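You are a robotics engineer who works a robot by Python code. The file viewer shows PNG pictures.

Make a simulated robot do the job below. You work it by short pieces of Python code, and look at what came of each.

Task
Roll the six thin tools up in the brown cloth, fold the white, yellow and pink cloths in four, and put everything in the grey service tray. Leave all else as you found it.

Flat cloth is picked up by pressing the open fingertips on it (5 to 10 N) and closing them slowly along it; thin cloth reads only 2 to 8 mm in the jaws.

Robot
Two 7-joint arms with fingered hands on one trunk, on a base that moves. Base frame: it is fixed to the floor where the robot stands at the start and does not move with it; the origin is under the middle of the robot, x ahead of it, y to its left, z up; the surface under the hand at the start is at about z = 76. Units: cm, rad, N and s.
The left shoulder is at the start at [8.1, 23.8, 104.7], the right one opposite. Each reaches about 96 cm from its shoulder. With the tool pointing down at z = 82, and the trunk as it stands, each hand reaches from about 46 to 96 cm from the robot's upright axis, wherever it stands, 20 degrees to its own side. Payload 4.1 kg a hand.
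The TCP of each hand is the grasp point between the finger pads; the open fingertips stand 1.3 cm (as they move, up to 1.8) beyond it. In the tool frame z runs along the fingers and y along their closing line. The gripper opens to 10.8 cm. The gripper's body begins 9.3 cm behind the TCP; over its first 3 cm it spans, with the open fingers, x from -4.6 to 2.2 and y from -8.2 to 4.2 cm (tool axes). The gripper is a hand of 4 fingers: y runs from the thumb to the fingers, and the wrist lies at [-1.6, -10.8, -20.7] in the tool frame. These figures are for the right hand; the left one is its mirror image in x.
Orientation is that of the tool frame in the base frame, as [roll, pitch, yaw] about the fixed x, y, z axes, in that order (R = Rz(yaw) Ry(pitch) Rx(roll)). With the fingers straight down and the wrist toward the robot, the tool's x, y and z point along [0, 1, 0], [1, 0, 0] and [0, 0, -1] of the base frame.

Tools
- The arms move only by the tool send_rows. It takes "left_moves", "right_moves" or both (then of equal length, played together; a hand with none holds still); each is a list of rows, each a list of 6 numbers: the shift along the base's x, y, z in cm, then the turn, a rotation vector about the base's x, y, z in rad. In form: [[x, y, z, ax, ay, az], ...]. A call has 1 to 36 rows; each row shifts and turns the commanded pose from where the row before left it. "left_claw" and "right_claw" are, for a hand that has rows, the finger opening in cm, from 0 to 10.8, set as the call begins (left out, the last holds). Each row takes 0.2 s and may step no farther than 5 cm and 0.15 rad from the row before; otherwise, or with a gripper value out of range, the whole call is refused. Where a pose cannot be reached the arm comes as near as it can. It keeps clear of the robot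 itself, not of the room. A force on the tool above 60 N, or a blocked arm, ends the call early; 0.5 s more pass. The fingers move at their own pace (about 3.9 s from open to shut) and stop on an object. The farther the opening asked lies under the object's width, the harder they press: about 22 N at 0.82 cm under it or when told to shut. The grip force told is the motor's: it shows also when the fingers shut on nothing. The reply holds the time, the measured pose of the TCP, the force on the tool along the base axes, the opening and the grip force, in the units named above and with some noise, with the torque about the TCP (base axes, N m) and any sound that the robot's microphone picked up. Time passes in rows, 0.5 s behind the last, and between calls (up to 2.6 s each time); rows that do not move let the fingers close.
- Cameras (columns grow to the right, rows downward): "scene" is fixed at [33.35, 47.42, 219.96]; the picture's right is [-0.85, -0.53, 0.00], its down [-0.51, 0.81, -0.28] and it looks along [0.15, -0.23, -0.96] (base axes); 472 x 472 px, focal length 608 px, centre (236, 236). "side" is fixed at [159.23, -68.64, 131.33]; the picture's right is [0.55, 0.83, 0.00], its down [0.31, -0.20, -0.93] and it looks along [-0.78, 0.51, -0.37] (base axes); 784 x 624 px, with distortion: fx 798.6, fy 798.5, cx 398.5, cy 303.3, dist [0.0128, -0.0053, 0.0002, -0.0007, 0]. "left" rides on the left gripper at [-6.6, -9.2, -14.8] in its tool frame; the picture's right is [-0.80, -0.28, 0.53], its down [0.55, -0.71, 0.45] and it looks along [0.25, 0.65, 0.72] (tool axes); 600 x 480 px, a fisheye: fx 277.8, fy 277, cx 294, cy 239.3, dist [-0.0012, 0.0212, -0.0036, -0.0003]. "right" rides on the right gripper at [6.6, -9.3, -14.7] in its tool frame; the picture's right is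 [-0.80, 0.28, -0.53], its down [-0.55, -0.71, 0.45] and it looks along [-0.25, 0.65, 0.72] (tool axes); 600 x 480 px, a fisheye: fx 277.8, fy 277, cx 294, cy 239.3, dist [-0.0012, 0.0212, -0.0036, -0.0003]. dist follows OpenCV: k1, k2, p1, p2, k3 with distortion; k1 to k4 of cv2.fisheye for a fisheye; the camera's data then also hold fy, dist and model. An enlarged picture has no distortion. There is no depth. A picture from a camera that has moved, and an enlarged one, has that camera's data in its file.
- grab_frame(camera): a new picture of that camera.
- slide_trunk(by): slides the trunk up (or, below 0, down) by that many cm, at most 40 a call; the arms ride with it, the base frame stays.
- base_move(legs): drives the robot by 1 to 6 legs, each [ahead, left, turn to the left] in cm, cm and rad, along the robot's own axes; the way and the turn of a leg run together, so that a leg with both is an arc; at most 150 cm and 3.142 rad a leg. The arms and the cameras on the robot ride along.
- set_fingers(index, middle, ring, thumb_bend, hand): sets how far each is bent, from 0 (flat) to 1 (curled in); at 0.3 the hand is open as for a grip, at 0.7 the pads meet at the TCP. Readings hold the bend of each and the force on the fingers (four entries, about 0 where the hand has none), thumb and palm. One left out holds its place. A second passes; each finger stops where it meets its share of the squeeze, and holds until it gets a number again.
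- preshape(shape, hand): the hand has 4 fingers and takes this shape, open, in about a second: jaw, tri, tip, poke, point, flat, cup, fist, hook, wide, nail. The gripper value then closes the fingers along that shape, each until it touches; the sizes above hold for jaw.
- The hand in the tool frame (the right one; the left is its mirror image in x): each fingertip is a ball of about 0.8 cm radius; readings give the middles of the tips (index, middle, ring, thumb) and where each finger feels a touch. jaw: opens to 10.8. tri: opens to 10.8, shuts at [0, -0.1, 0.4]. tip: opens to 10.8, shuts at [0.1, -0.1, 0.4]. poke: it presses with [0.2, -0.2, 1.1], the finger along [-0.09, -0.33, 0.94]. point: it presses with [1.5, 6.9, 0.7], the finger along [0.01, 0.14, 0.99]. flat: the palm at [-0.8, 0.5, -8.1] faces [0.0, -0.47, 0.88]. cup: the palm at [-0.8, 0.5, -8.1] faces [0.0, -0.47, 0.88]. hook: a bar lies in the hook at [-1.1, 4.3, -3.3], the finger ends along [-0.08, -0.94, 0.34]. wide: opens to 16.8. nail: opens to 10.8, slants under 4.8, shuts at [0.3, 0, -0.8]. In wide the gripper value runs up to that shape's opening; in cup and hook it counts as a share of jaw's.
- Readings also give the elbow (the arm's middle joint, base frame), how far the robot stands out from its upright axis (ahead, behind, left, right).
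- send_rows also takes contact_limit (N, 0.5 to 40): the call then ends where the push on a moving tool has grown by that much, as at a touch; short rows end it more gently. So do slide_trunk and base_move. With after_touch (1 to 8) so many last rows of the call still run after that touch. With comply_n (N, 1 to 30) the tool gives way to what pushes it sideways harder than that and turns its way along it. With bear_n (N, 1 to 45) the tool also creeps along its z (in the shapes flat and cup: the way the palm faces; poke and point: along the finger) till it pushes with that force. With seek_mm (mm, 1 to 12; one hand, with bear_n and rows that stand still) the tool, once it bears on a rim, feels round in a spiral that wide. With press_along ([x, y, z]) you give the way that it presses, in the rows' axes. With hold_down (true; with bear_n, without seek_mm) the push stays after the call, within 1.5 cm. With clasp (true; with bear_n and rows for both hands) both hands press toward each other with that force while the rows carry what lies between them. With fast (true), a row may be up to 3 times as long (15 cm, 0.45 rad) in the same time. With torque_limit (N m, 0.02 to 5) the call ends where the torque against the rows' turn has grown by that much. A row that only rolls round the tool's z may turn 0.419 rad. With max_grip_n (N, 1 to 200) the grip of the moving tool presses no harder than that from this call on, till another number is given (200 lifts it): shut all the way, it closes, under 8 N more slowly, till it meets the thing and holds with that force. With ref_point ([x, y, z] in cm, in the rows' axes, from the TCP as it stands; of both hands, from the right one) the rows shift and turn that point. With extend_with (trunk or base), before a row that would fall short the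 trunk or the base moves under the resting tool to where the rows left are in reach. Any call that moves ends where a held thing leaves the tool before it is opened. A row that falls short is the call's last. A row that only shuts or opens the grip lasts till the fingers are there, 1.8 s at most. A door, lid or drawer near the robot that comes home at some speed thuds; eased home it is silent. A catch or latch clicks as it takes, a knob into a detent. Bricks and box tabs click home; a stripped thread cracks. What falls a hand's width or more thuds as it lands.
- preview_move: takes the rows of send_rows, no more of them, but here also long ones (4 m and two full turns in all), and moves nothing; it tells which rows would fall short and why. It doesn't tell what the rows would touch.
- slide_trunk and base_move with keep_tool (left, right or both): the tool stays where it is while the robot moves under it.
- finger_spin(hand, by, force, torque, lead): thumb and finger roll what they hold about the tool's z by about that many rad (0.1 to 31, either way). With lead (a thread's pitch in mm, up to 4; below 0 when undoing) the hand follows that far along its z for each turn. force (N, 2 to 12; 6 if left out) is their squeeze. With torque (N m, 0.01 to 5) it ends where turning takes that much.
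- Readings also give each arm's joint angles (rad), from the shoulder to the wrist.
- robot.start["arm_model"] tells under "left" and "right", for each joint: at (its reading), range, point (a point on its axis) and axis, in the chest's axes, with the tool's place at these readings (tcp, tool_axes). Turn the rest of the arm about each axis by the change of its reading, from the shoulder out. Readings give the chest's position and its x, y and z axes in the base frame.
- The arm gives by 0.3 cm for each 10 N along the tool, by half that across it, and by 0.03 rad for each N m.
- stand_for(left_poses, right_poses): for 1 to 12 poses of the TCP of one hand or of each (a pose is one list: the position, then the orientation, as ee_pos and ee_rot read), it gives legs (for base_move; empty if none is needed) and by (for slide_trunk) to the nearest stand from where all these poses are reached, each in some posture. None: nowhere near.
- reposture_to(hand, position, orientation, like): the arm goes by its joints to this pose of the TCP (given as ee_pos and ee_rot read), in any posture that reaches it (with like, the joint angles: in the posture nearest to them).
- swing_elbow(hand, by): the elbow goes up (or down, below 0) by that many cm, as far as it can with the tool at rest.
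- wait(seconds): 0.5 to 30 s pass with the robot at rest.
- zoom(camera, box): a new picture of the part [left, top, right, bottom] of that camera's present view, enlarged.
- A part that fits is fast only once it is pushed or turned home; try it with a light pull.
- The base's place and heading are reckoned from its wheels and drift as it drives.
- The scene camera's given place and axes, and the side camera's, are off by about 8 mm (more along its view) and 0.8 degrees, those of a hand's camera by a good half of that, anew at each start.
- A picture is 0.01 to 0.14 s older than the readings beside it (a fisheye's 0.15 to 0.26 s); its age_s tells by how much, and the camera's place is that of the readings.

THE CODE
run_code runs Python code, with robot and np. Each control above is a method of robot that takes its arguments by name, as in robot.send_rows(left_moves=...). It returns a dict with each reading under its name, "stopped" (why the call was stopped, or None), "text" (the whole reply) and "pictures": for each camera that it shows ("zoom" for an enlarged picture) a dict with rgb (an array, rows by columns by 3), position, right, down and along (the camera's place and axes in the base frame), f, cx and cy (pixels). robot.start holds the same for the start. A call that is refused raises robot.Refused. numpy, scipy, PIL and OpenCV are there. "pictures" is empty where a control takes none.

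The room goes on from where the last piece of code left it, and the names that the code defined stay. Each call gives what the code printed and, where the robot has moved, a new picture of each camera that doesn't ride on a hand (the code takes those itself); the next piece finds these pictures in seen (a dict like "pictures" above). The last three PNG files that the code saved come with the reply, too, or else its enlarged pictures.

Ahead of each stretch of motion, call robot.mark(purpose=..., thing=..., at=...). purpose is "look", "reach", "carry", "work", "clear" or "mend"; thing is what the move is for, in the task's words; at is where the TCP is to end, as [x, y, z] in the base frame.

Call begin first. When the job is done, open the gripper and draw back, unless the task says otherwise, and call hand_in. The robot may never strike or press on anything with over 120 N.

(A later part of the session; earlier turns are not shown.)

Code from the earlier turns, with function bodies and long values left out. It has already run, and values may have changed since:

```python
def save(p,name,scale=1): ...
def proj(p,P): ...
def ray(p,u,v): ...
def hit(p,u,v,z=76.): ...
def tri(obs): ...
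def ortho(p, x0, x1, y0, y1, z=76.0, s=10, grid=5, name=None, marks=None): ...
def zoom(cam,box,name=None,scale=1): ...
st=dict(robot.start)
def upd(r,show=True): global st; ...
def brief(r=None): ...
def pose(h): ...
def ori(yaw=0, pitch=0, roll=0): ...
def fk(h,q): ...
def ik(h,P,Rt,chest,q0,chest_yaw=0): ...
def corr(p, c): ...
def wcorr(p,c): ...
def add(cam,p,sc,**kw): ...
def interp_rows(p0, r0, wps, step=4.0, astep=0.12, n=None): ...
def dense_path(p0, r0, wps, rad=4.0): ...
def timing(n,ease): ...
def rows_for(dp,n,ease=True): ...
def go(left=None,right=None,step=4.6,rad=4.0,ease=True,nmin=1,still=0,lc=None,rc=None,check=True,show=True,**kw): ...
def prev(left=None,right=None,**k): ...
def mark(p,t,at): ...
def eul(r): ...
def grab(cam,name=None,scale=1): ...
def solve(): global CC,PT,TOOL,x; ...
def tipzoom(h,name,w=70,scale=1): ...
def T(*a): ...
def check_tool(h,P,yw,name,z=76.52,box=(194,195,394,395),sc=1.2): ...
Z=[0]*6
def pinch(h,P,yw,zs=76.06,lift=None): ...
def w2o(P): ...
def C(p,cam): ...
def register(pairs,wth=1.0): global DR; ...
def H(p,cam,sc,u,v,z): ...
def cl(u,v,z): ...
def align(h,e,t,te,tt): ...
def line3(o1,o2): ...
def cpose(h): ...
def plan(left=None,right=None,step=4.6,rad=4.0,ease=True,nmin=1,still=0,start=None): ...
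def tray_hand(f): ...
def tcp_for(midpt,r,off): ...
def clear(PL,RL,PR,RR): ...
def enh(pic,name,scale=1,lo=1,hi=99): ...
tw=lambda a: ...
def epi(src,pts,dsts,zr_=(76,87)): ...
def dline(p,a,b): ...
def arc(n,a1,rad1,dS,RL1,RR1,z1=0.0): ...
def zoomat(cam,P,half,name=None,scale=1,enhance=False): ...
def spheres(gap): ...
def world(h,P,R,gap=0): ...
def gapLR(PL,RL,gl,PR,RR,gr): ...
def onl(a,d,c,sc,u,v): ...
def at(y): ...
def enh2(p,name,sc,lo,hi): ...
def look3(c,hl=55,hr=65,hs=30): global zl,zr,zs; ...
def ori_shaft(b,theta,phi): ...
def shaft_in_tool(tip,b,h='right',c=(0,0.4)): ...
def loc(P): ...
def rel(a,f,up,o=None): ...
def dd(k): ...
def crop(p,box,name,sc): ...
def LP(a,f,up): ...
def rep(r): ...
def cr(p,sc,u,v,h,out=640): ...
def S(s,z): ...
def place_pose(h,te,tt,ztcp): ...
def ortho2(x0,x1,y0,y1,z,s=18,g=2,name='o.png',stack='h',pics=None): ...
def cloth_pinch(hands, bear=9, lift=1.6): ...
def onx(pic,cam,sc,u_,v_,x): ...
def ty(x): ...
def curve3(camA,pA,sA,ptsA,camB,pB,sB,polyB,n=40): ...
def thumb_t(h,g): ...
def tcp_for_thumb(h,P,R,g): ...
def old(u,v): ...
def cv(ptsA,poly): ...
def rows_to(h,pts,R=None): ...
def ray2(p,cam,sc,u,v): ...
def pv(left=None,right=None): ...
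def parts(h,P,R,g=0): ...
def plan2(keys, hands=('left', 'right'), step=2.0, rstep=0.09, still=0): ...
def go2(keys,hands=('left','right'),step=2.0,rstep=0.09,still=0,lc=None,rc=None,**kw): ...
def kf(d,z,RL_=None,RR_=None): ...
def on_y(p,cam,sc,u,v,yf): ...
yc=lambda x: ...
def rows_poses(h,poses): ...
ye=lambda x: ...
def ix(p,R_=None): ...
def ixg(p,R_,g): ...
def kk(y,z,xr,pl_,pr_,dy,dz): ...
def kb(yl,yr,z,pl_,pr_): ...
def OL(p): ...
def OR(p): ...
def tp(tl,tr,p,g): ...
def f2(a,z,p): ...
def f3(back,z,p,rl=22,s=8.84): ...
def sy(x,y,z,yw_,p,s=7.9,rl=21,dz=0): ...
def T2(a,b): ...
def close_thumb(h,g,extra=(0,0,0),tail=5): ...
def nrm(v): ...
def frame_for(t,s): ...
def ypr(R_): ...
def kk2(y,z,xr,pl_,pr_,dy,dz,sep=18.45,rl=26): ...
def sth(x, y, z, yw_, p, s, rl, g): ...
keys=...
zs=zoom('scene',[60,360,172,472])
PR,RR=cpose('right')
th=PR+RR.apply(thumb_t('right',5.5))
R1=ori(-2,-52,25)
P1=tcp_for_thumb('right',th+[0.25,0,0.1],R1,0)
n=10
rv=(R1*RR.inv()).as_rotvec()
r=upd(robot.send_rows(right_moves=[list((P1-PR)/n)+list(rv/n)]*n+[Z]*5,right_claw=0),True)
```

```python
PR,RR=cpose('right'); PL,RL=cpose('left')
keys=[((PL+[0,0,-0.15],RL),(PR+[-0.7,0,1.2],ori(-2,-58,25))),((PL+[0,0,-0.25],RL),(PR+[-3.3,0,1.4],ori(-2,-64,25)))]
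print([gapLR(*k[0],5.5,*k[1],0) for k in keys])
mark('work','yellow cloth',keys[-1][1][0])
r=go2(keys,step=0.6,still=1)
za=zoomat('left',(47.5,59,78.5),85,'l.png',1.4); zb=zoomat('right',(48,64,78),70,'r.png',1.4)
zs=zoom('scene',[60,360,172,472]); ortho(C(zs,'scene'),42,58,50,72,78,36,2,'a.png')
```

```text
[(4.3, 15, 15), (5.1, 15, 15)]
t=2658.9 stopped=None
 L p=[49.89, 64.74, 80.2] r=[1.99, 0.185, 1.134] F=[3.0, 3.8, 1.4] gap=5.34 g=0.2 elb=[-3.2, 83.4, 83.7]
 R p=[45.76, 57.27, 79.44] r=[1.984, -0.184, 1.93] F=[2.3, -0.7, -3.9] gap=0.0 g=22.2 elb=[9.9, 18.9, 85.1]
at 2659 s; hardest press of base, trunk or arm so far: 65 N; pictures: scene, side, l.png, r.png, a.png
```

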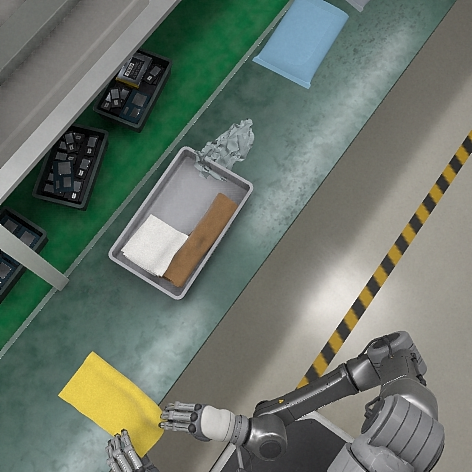

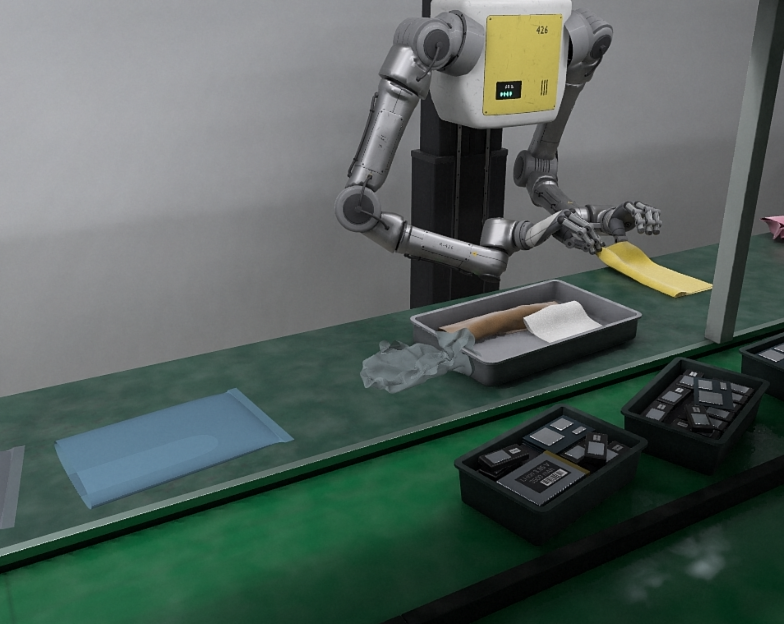

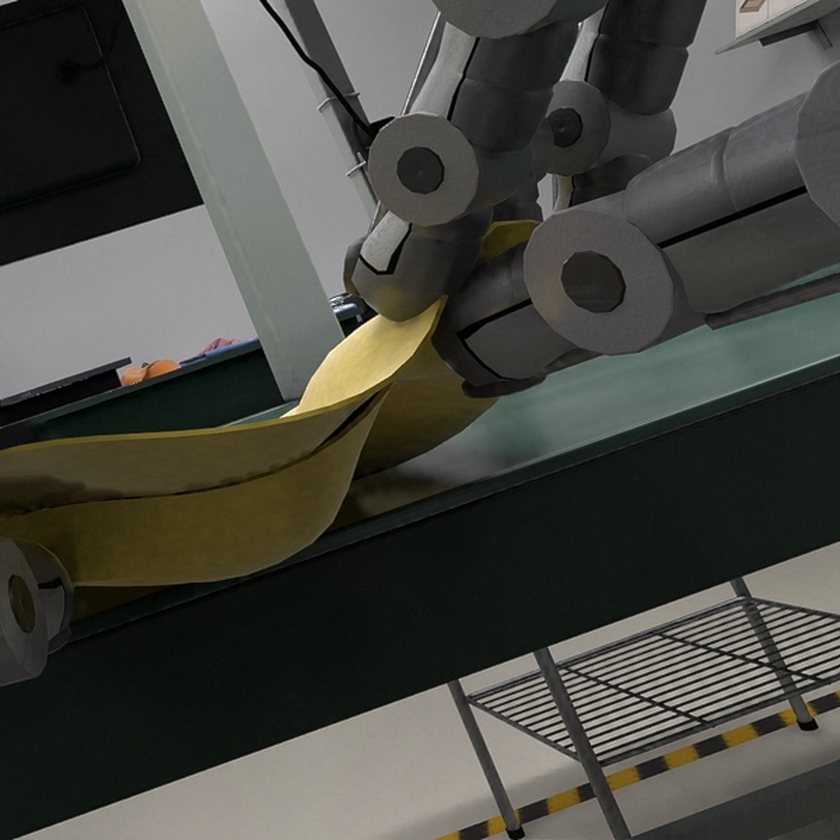

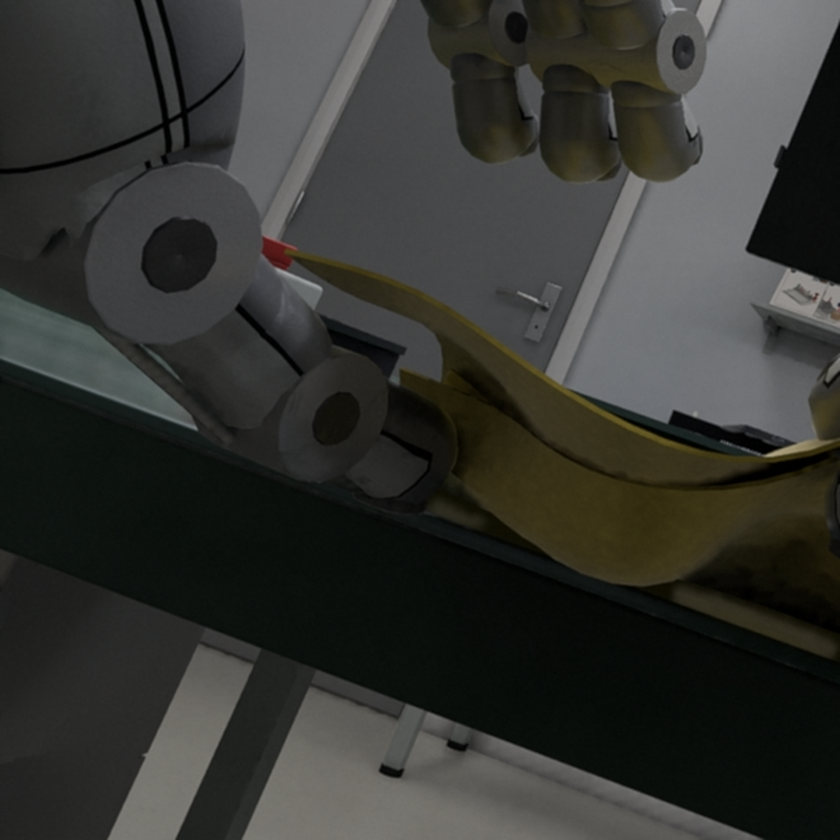

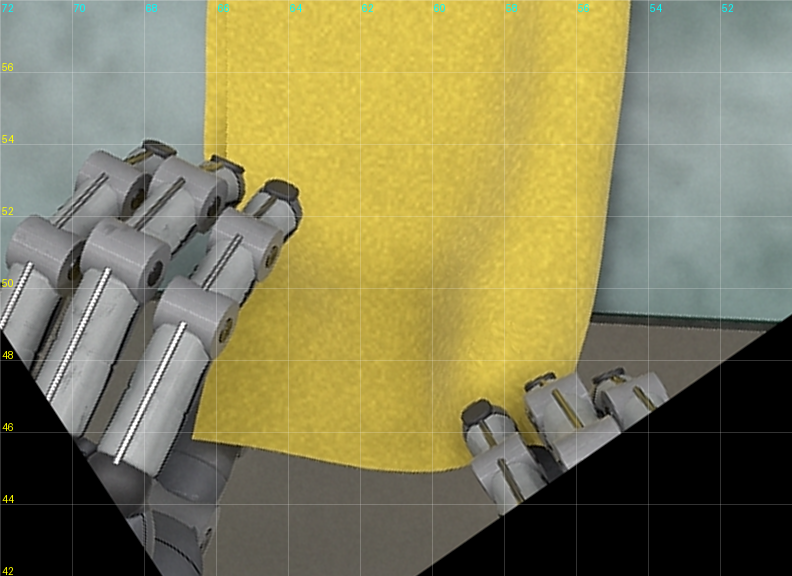

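```python
zb=zoomat('right',(48,64.8,78),38,'r.png',1.6); za=zoomat('left',(48,64.3,77.8),45,'l.png',1.6); zc=zoomat('side',(49,62,77.5),28,'s.png',1.2)
```

```text
at 2659 s; hardest press of base, trunk or arm so far: 65 N; pictures: r.png, l.png, s.png
```

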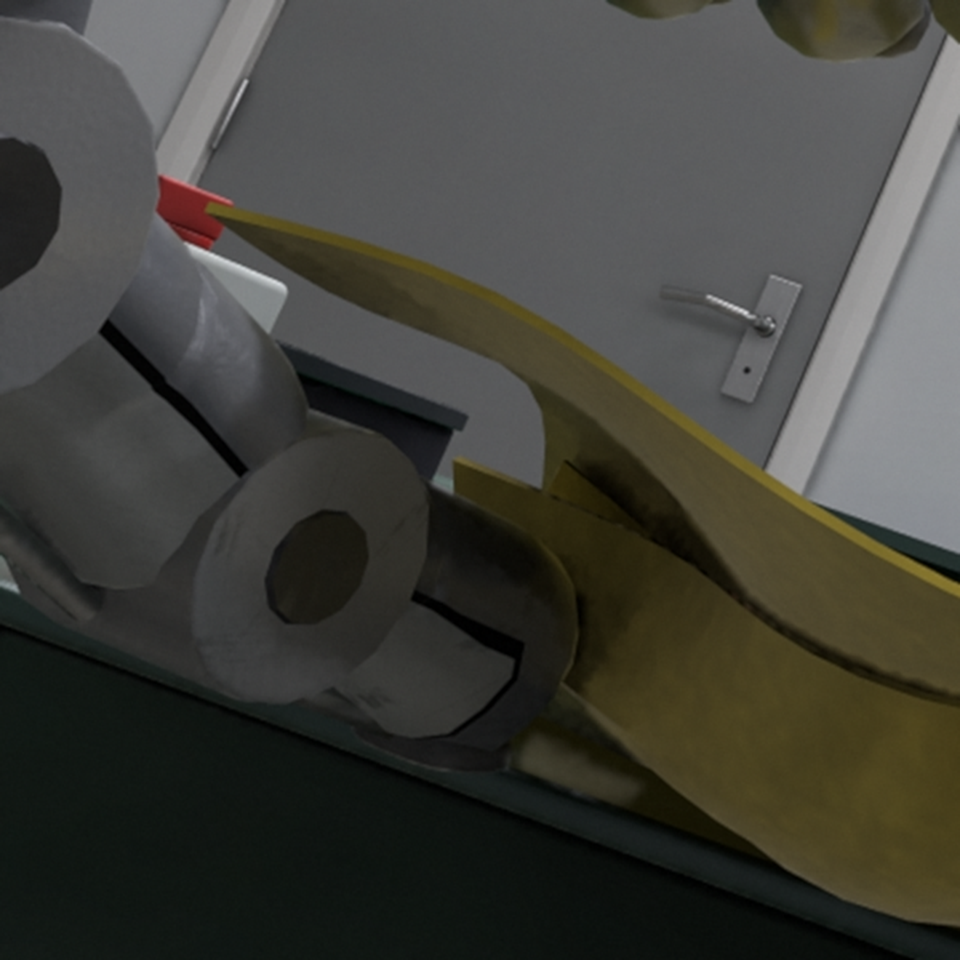

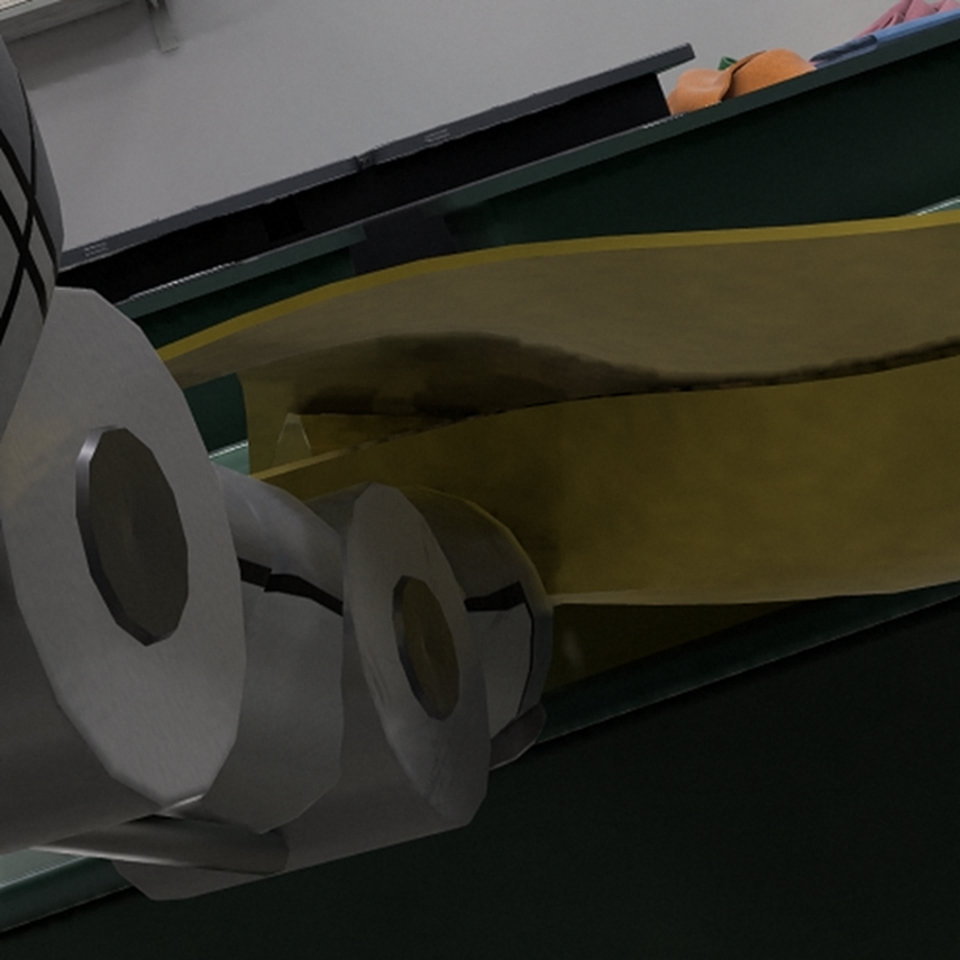

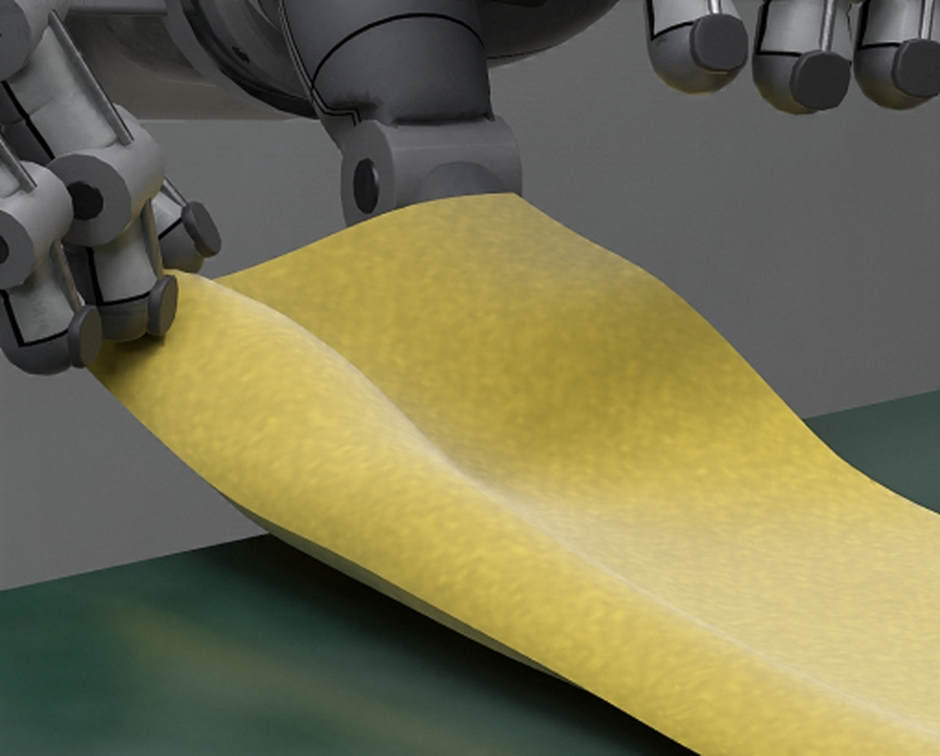

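```python
def thl(x,y,z,p=-66,rl=-25,g=5.5,yw_=-2): R_=ori(yw_,p,rl); return (tcp_for_thumb('left',[x,y,z],R_,g),R_)
PR,RR=cpose('right')
kL=[thl(46.6,65.0,76.8,-64),thl(45.2,65.0,76.2,-68),thl(44.6,64.9,74.4,-74)]
print([gapLR(*k,5.5,PR,RR,0) for k in kL],pv(kL,None))
mark('mend','yellow cloth',kL[-1][0])
r=go2([(k,) for k in kL],hands=('left',),step=0.8,still=1)
za=zoomat('left',(46.5,62.5,77.5),75,'l.png',1.5); zb=zoomat('right',(46.5,63,77.5),70,'r.png',1.5)
zs=zoom('scene',[60,360,172,472]); ortho(C(zs,'scene'),42,58,50,72,78,36,2,'a.png')
```

```text
[(4.2, 15, 15), (4.0, 15, 15), (5.1, 15, 15)] every row is in reach
t=2661.4 stopped=None
 L p=[45.23, 64.81, 77.98] r=[1.824, 0.119, 1.111] F=[5.6, 3.9, 1.4] gap=5.32 g=0.2 elb=[-5.19, 84.2, 84.6]
 R p=[45.77, 57.31, 79.48] r=[1.984, -0.184, 1.93] F=[2.1, -1.0, -4.1] gap=0.0 g=21.8 elb=[10.0, 18.9, 85.0]
at 2661 s; hardest press of base, trunk or arm so far: 65 N; pictures: scene, side, l.png, r.png, a.png
```

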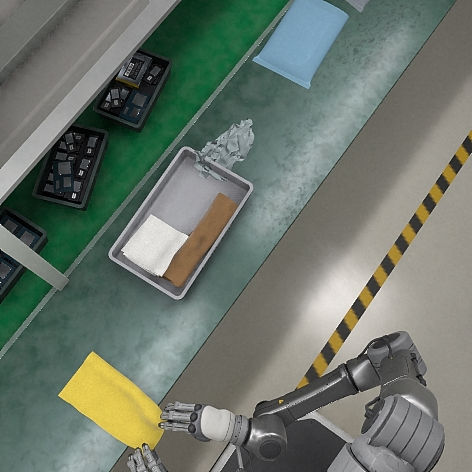

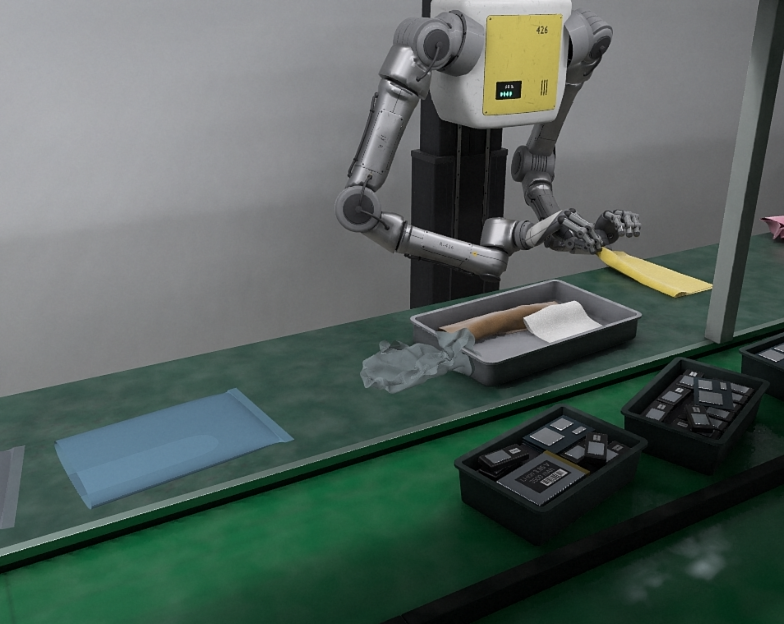

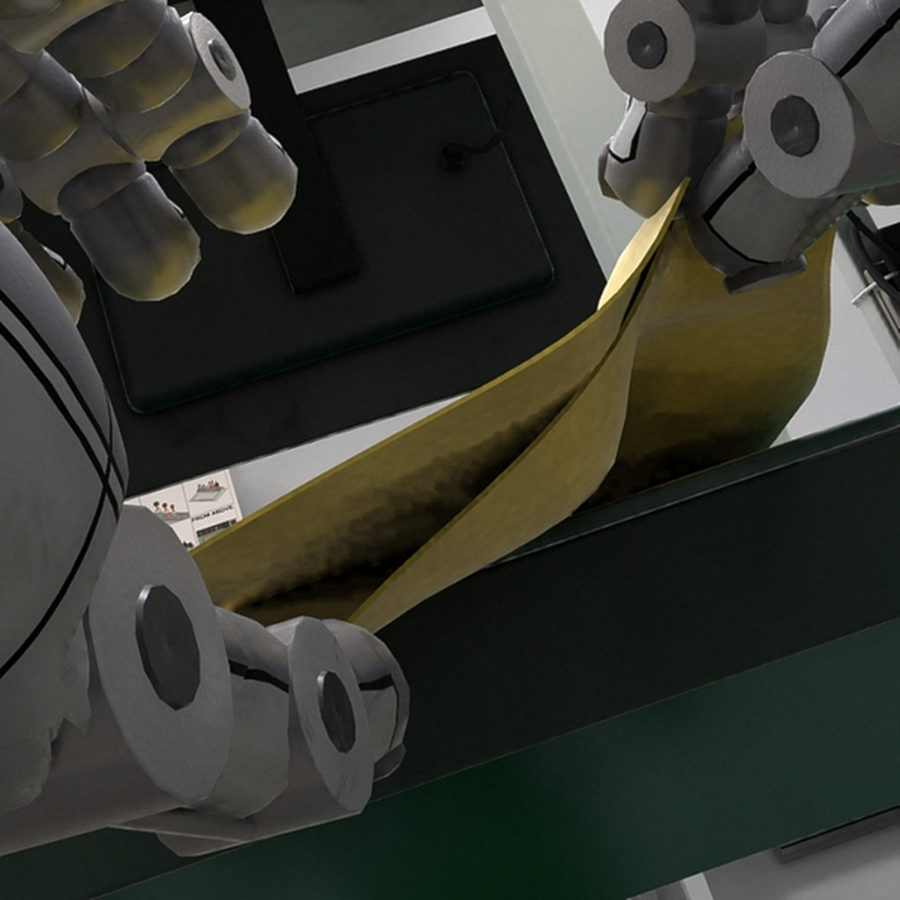

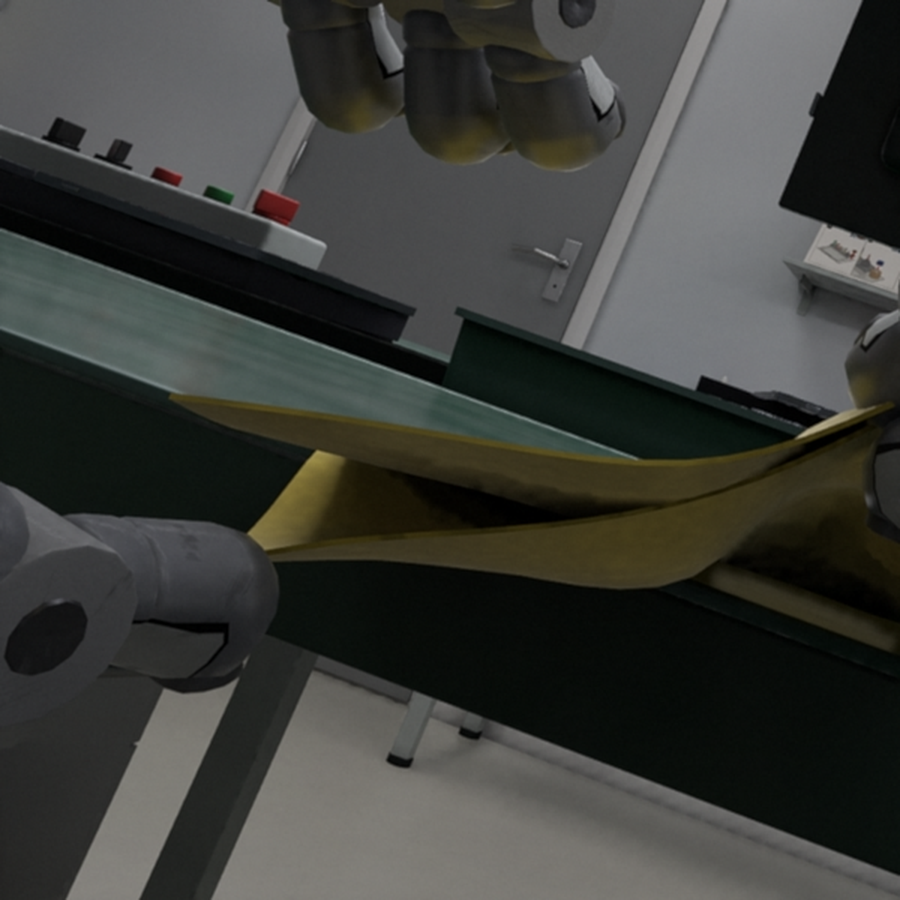

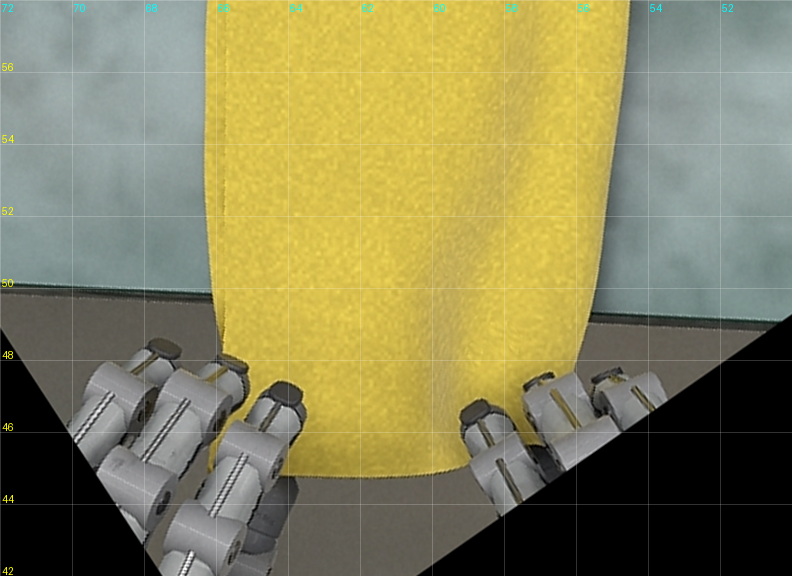

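```python
print('lower');_=curve3('right',zb,1.5,[(280,553),(340,545),(420,535),(520,527),(620,515)],'left',za,1.5,[(330,645),(352,622),(400,568),(470,500),(540,440),(590,380),(625,320)],400)
print('upper');_=curve3('right',zb,1.5,[(172,397),(250,405),(340,418),(450,437),(560,455)],'left',za,1.5,[(120,592),(195,553),(270,510),(350,462),(470,395),(560,340),(620,295)],400)
PL,RL=cpose('left'); print(PL+RL.apply(st['left_fingertips'][3]))
for p in [(280,553),(340,545),(420,535),(520,527)]: print([np.round(onx(zb,'right',1.5,*p,x),1) for x in (45.3,46.0)])
```

```text
lower
(280, 553) (array([41.9, 63.3, 75.6]), 0.0, (455, 513))
(340, 545) (array([42.7, 63.1, 75.7]), 0.0, (463, 506))
(420, 535) (array([43.8, 62.7, 75.9]), 0.0, (475, 494))
(520, 527) (array([44.7, 61.9, 76.2]), 0.0, (516, 459))
(620, 515) (array([46.6, 61.2, 76.6]), 0.0, (531, 447))
upper
(172, 397) (array([44.5, 66.2, 76.3]), 0.0, (168, 566))
(250, 405) (array([44.8, 65.5, 76.5]), 0.0, (224, 535))
(340, 418) (array([44.7, 64.4, 76.7]), 0.0, (307, 487))
(450, 437) (array([44.4, 63. , 76.9]), 0.0, (413, 426))
(560, 455) (array([44.1, 61.7, 77.2]), 0.0, (513, 368))
[44.61898355 65.0226415  74.52630017]
[array([45.3, 64.6, 75. ]), array([46. , 64.9, 74.9])]
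[array([45.3, 64. , 75.3]), array([46. , 64.2, 75.2])]
[array([45.3, 63.2, 75.7]), array([46. , 63.4, 75.6])]
[array([45.3, 62.1, 76.2]), array([46. , 62.2, 76.1])]
at 2661 s; hardest press of base, trunk or arm so far: 65 N; pictures: none, as the robot has not moved
```

```python
PR,RR=cpose('right')
kL=[thl(44.7,64.4,73.4,-80,-28),thl(46.6,64.0,73.4,-80,-28),thl(47.4,63.9,74.2,-80,-28),thl(47.3,63.9,76.0,-74,-28)]
fin=thl(47.3,63.9,76.4,-68,-28,0)
print([gapLR(*k,5.5,PR,RR,0) for k in kL],gapLR(*fin,0,PR,RR,0),pv(kL+[fin],None))
mark('reach','yellow cloth',kL[-1][0])
r=go2([(k,) for k in kL],hands=('left',),step=0.8,still=1)
za=zoomat('left',(46.5,62.5,77.5),75,'l.png',1.5); zb=zoomat('right',(46.5,63,77.5),70,'r.png',1.5)
```

```text
[(5.3, 0, 0), (5.0, 0, 0), (5.2, 0, 0), (4.7, 15, 15)] (4.9, 15, 15) every row is in reach
t=2663.9 stopped=None
 L p=[47.91, 63.7, 79.6] r=[1.818, 0.128, 1.065] F=[4.6, 3.6, 0.3] gap=5.34 g=0.1 elb=[-2.6, 84.8, 83.5]
 R p=[45.73, 57.3, 79.49] r=[1.984, -0.184, 1.93] F=[2.0, -1.1, -4.3] gap=0.0 g=22.1 elb=[9.9, 18.9, 85.1]
at 2664 s; hardest press of base, trunk or arm so far: 65 N; pictures: scene, side, l.png, r.png
```

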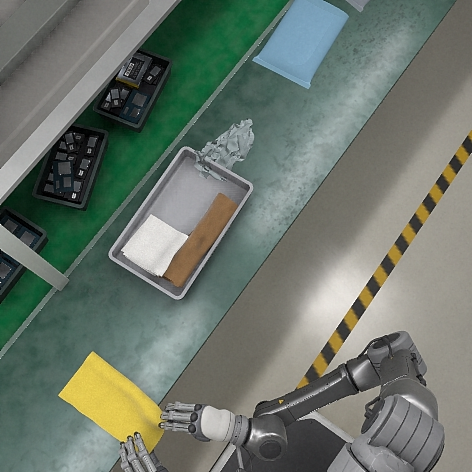

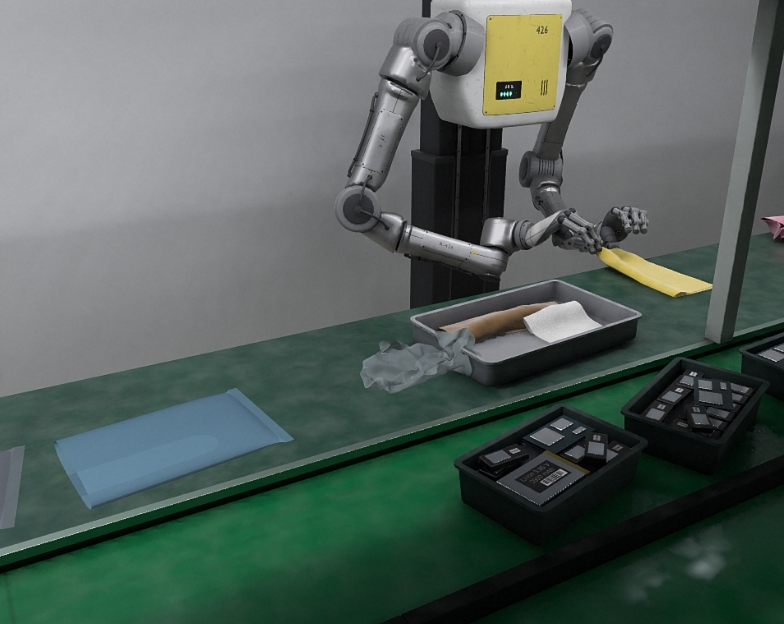

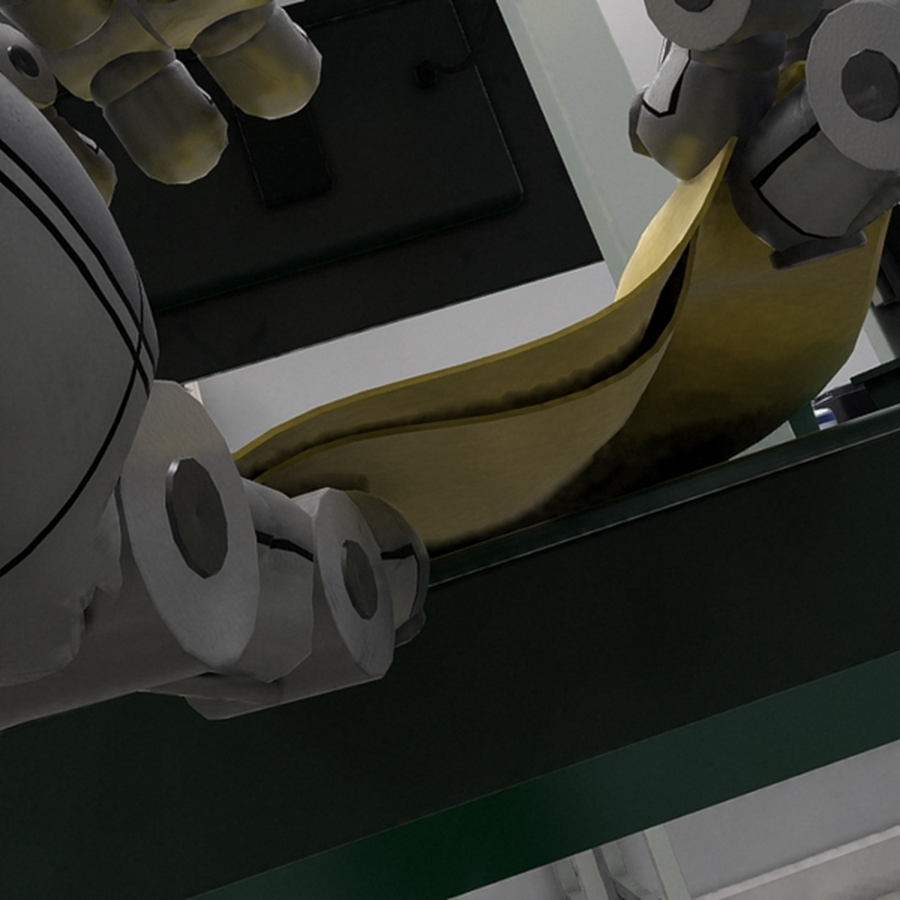

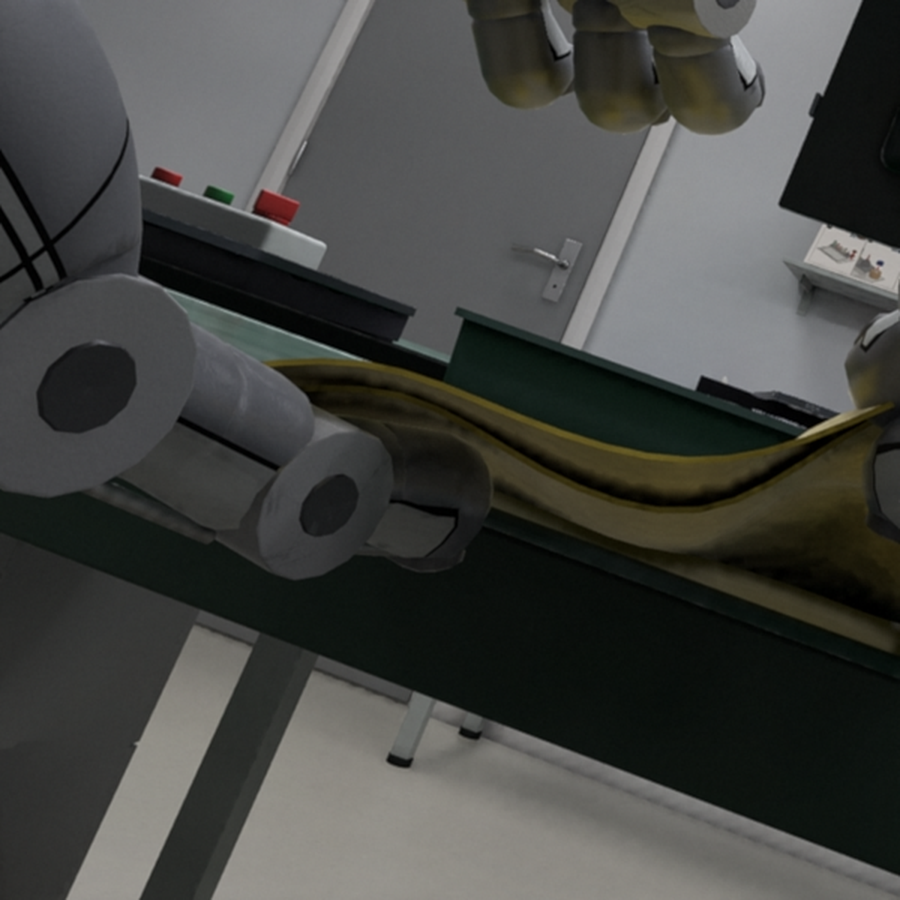

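```python
r=close_thumb('left',5.5,(0,0,0.4))
def sy2(x,y,z,yw_,p,s=7.2,rl=24,dd=0.85):
    (a,Ra_),(b,Rb_)=sy(x,y,z,yw_,p,s,rl); d_=ori(yw_,p,0).apply([0,0,1]); return ((a+dd*d_,Ra_),(b-dd*d_,Rb_))
keys=[sy2(46.3,60.5,82,-4,-55),sy2(44.6,60.4,86.5,-4,-40),sy2(42.6,60.4,87.6,-4,-30)]
print([gapLR(*k[0],0,*k[1],0) for k in keys],pv([k[0] for k in keys],[k[1] for k in keys]))
mark('work','yellow cloth',keys[-1][0][0])
r=go2(keys,step=1.1,still=2)
pL=grab('left','l.png',2); zs_=zoomat('side',(52,58,81),45,'s.png',1)
zs=zoom('scene',[50,330,192,472]); ortho(C(zs,'scene'),40,70,42,74,76.6,24,2,'a.png')
```

```text
t=2667.4 stopped=None
 L p=[47.39, 64.11, 77.38] r=[1.818, 0.128, 1.067] F=[4.9, 2.5, 0.7] gap=0.0 g=21.9 elb=[-2.4, 85.1, 83.4]
 R p=[45.73, 57.31, 79.48] r=[1.984, -0.184, 1.93] F=[2.0, -0.5, -4.6] gap=0.0 g=22.3 elb=[9.9, 18.9, 85.0]
[[-0.92, 0.17, 0.37], [0.7, 0.29, 0.59], [2.79, -0.01, 0.0], [-0.09, -0.96, 0.45]]
[(3.3, 15, 15), (3.3, 15, 15), (3.3, 15, 15)] every row is in reach
t=2670.9 stopped=None
 L p=[43.29, 64.0, 86.87] r=[2.575, 0.356, 1.286] F=[2.2, 0.8, 0.3] gap=0.0 g=22.2 elb=[-4.1, 84.4, 84.1]
 R p=[41.87, 56.89, 88.34] r=[2.578, -0.36, 1.718] F=[3.2, -1.2, -4.2] gap=0.0 g=21.9 elb=[4.7, 25.2, 82.8]
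at 2671 s; hardest press of base, trunk or arm so far: 65 N; pictures: scene, side, l.png, s.png, a.png
```

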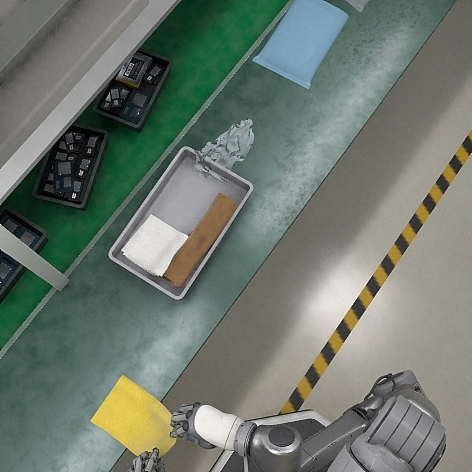

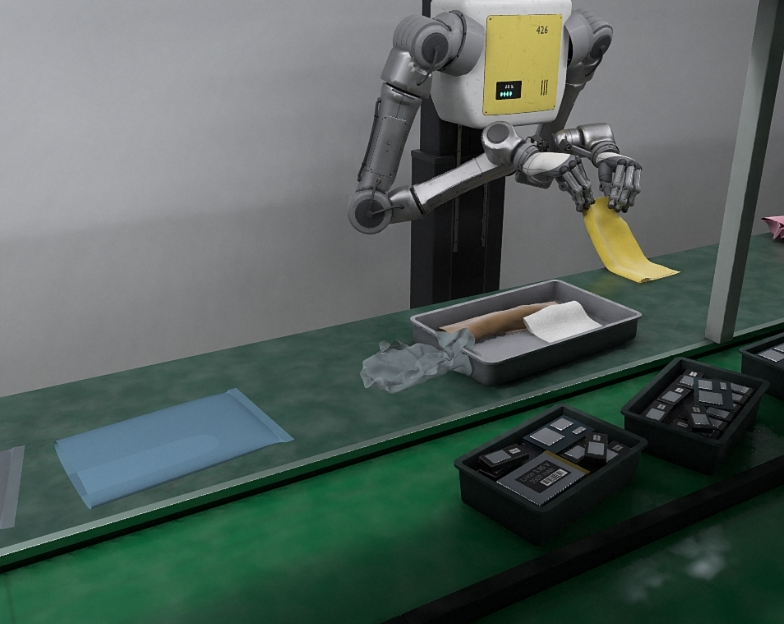

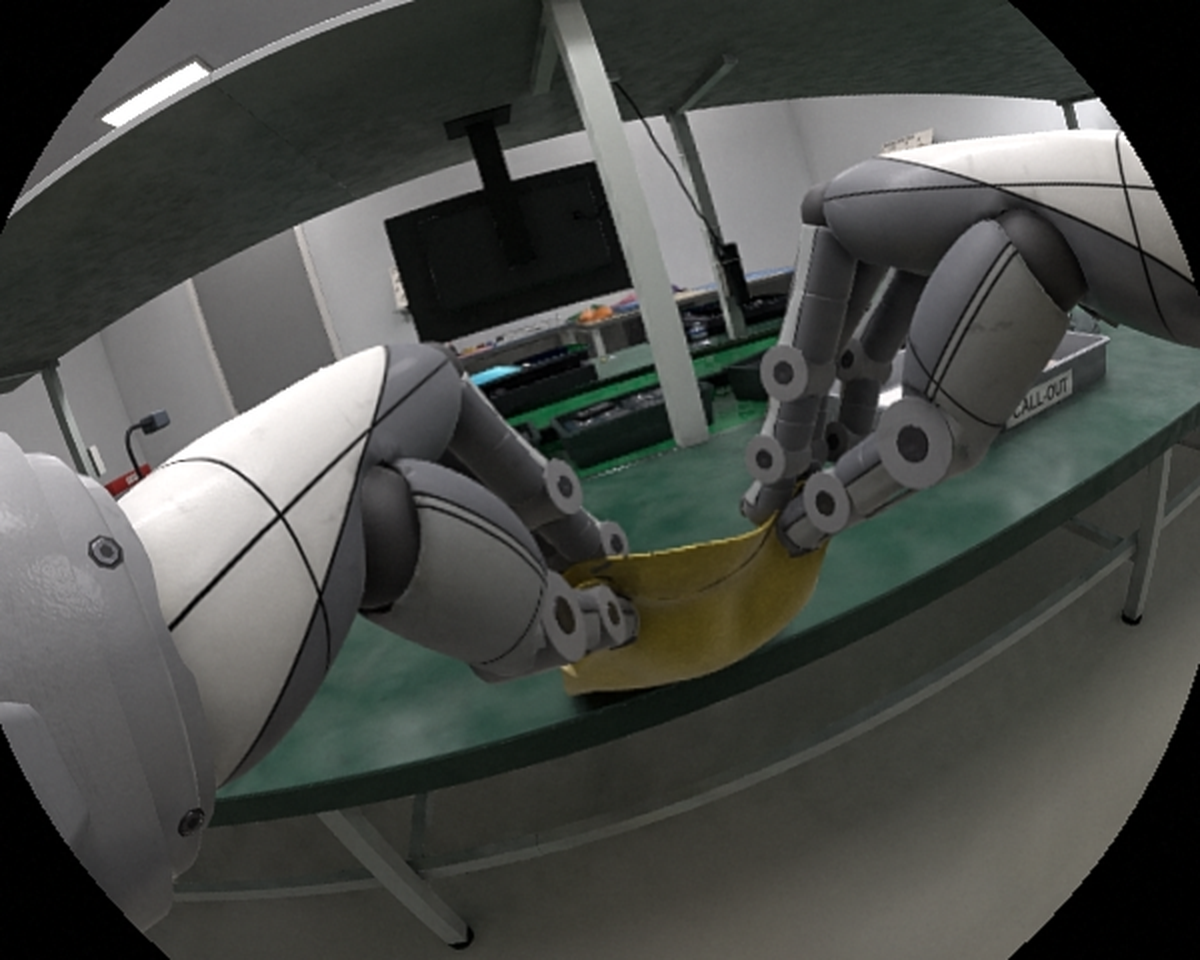

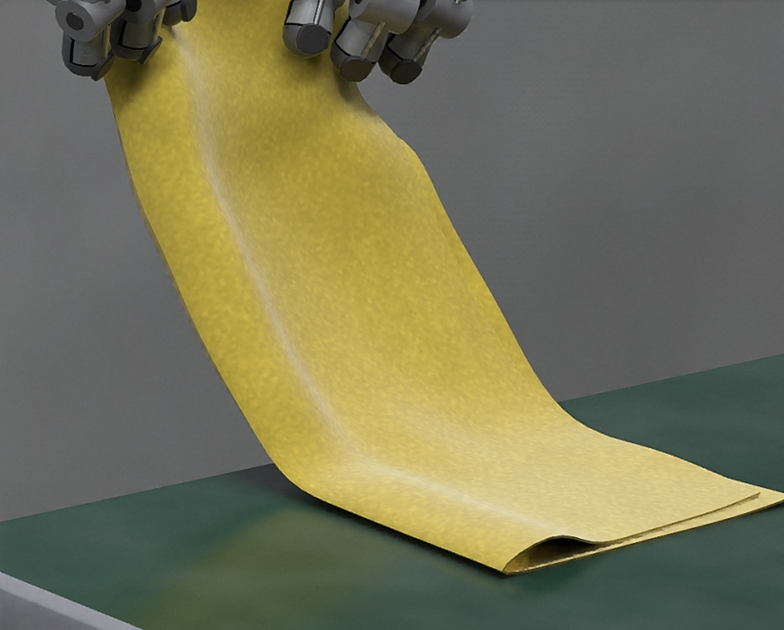

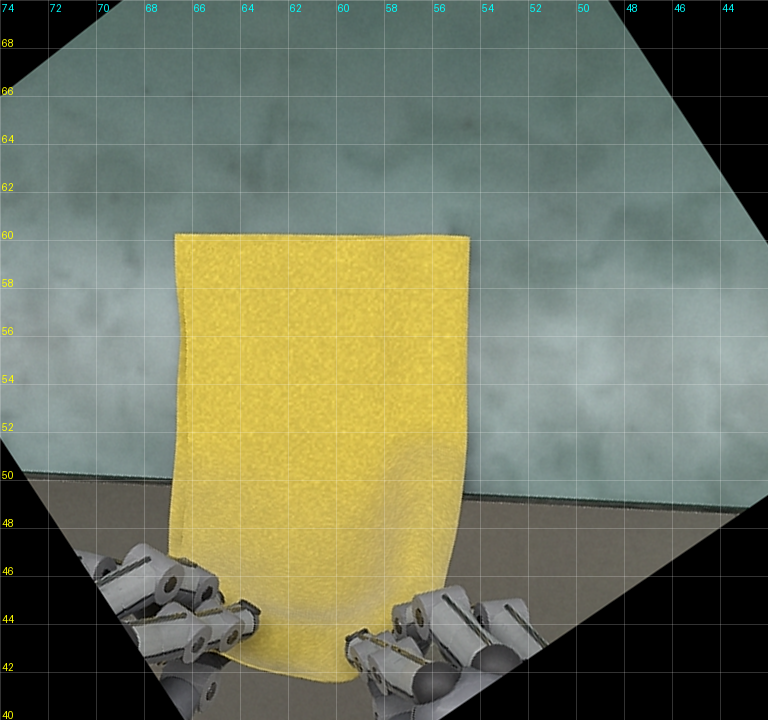

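```python
def sy3(x,y,z,yw_,p,s=7.3,rl=24,dx=0.85,dz=0):
    (a,Ra_),(b,Rb_)=sy(x,y,z,yw_,p,s,rl,dz); return ((a-[dx,0,0],Ra_),(b+[dx,0,0],Rb_))
keys=[sy2(41.1,60.5,86.9,-3,-29),sy2(42.3,60.5,85.6,-2,-20),sy2(45.5,60.5,84.8,-1,-4),sy2(49.8,60.5,84,-1,19),sy3(53.2,60.5,81.9,-1,37,dx=0.65,dz=-0.9),sy3(56.2,60.5,79.55,-1,44,dx=0.8,dz=-0.2)]
print([gapLR(*k[0],0,*k[1],0)[0] for k in keys],pv([k[0] for k in keys],[k[1] for k in keys]))
mark('work','yellow cloth',keys[-1][0][0])
r=go2(keys,step=1.05,rstep=0.085,still=2)
pL=grab('left','l.png',2); pR=grab('right','r.png',2)
zs=zoom('scene',[50,340,182,472]); ortho(C(zs,'scene'),42,66,48,72,76.6,32,2,'a.png')
```

```text
[3.3, 3.3, 3.3, 3.3, 3.3, 3.4] every row is in reach
t=2676.6 stopped=None
 L p=[55.49, 64.12, 79.39] r=[-2.323, 0.302, 1.854] F=[-0.4, -3.3, -0.3] gap=0.0 g=22.3 elb=[34.7, 94.71, 90.1]
 R p=[57.02, 56.89, 79.66] r=[-2.328, -0.298, 1.255] F=[1.7, -2.9, -0.1] gap=0.0 g=22.2 elb=[35.3, 26.5, 91.8]
at 2677 s; hardest press of base, trunk or arm so far: 65 N; pictures: scene, side, l.png, r.png, a.png
```

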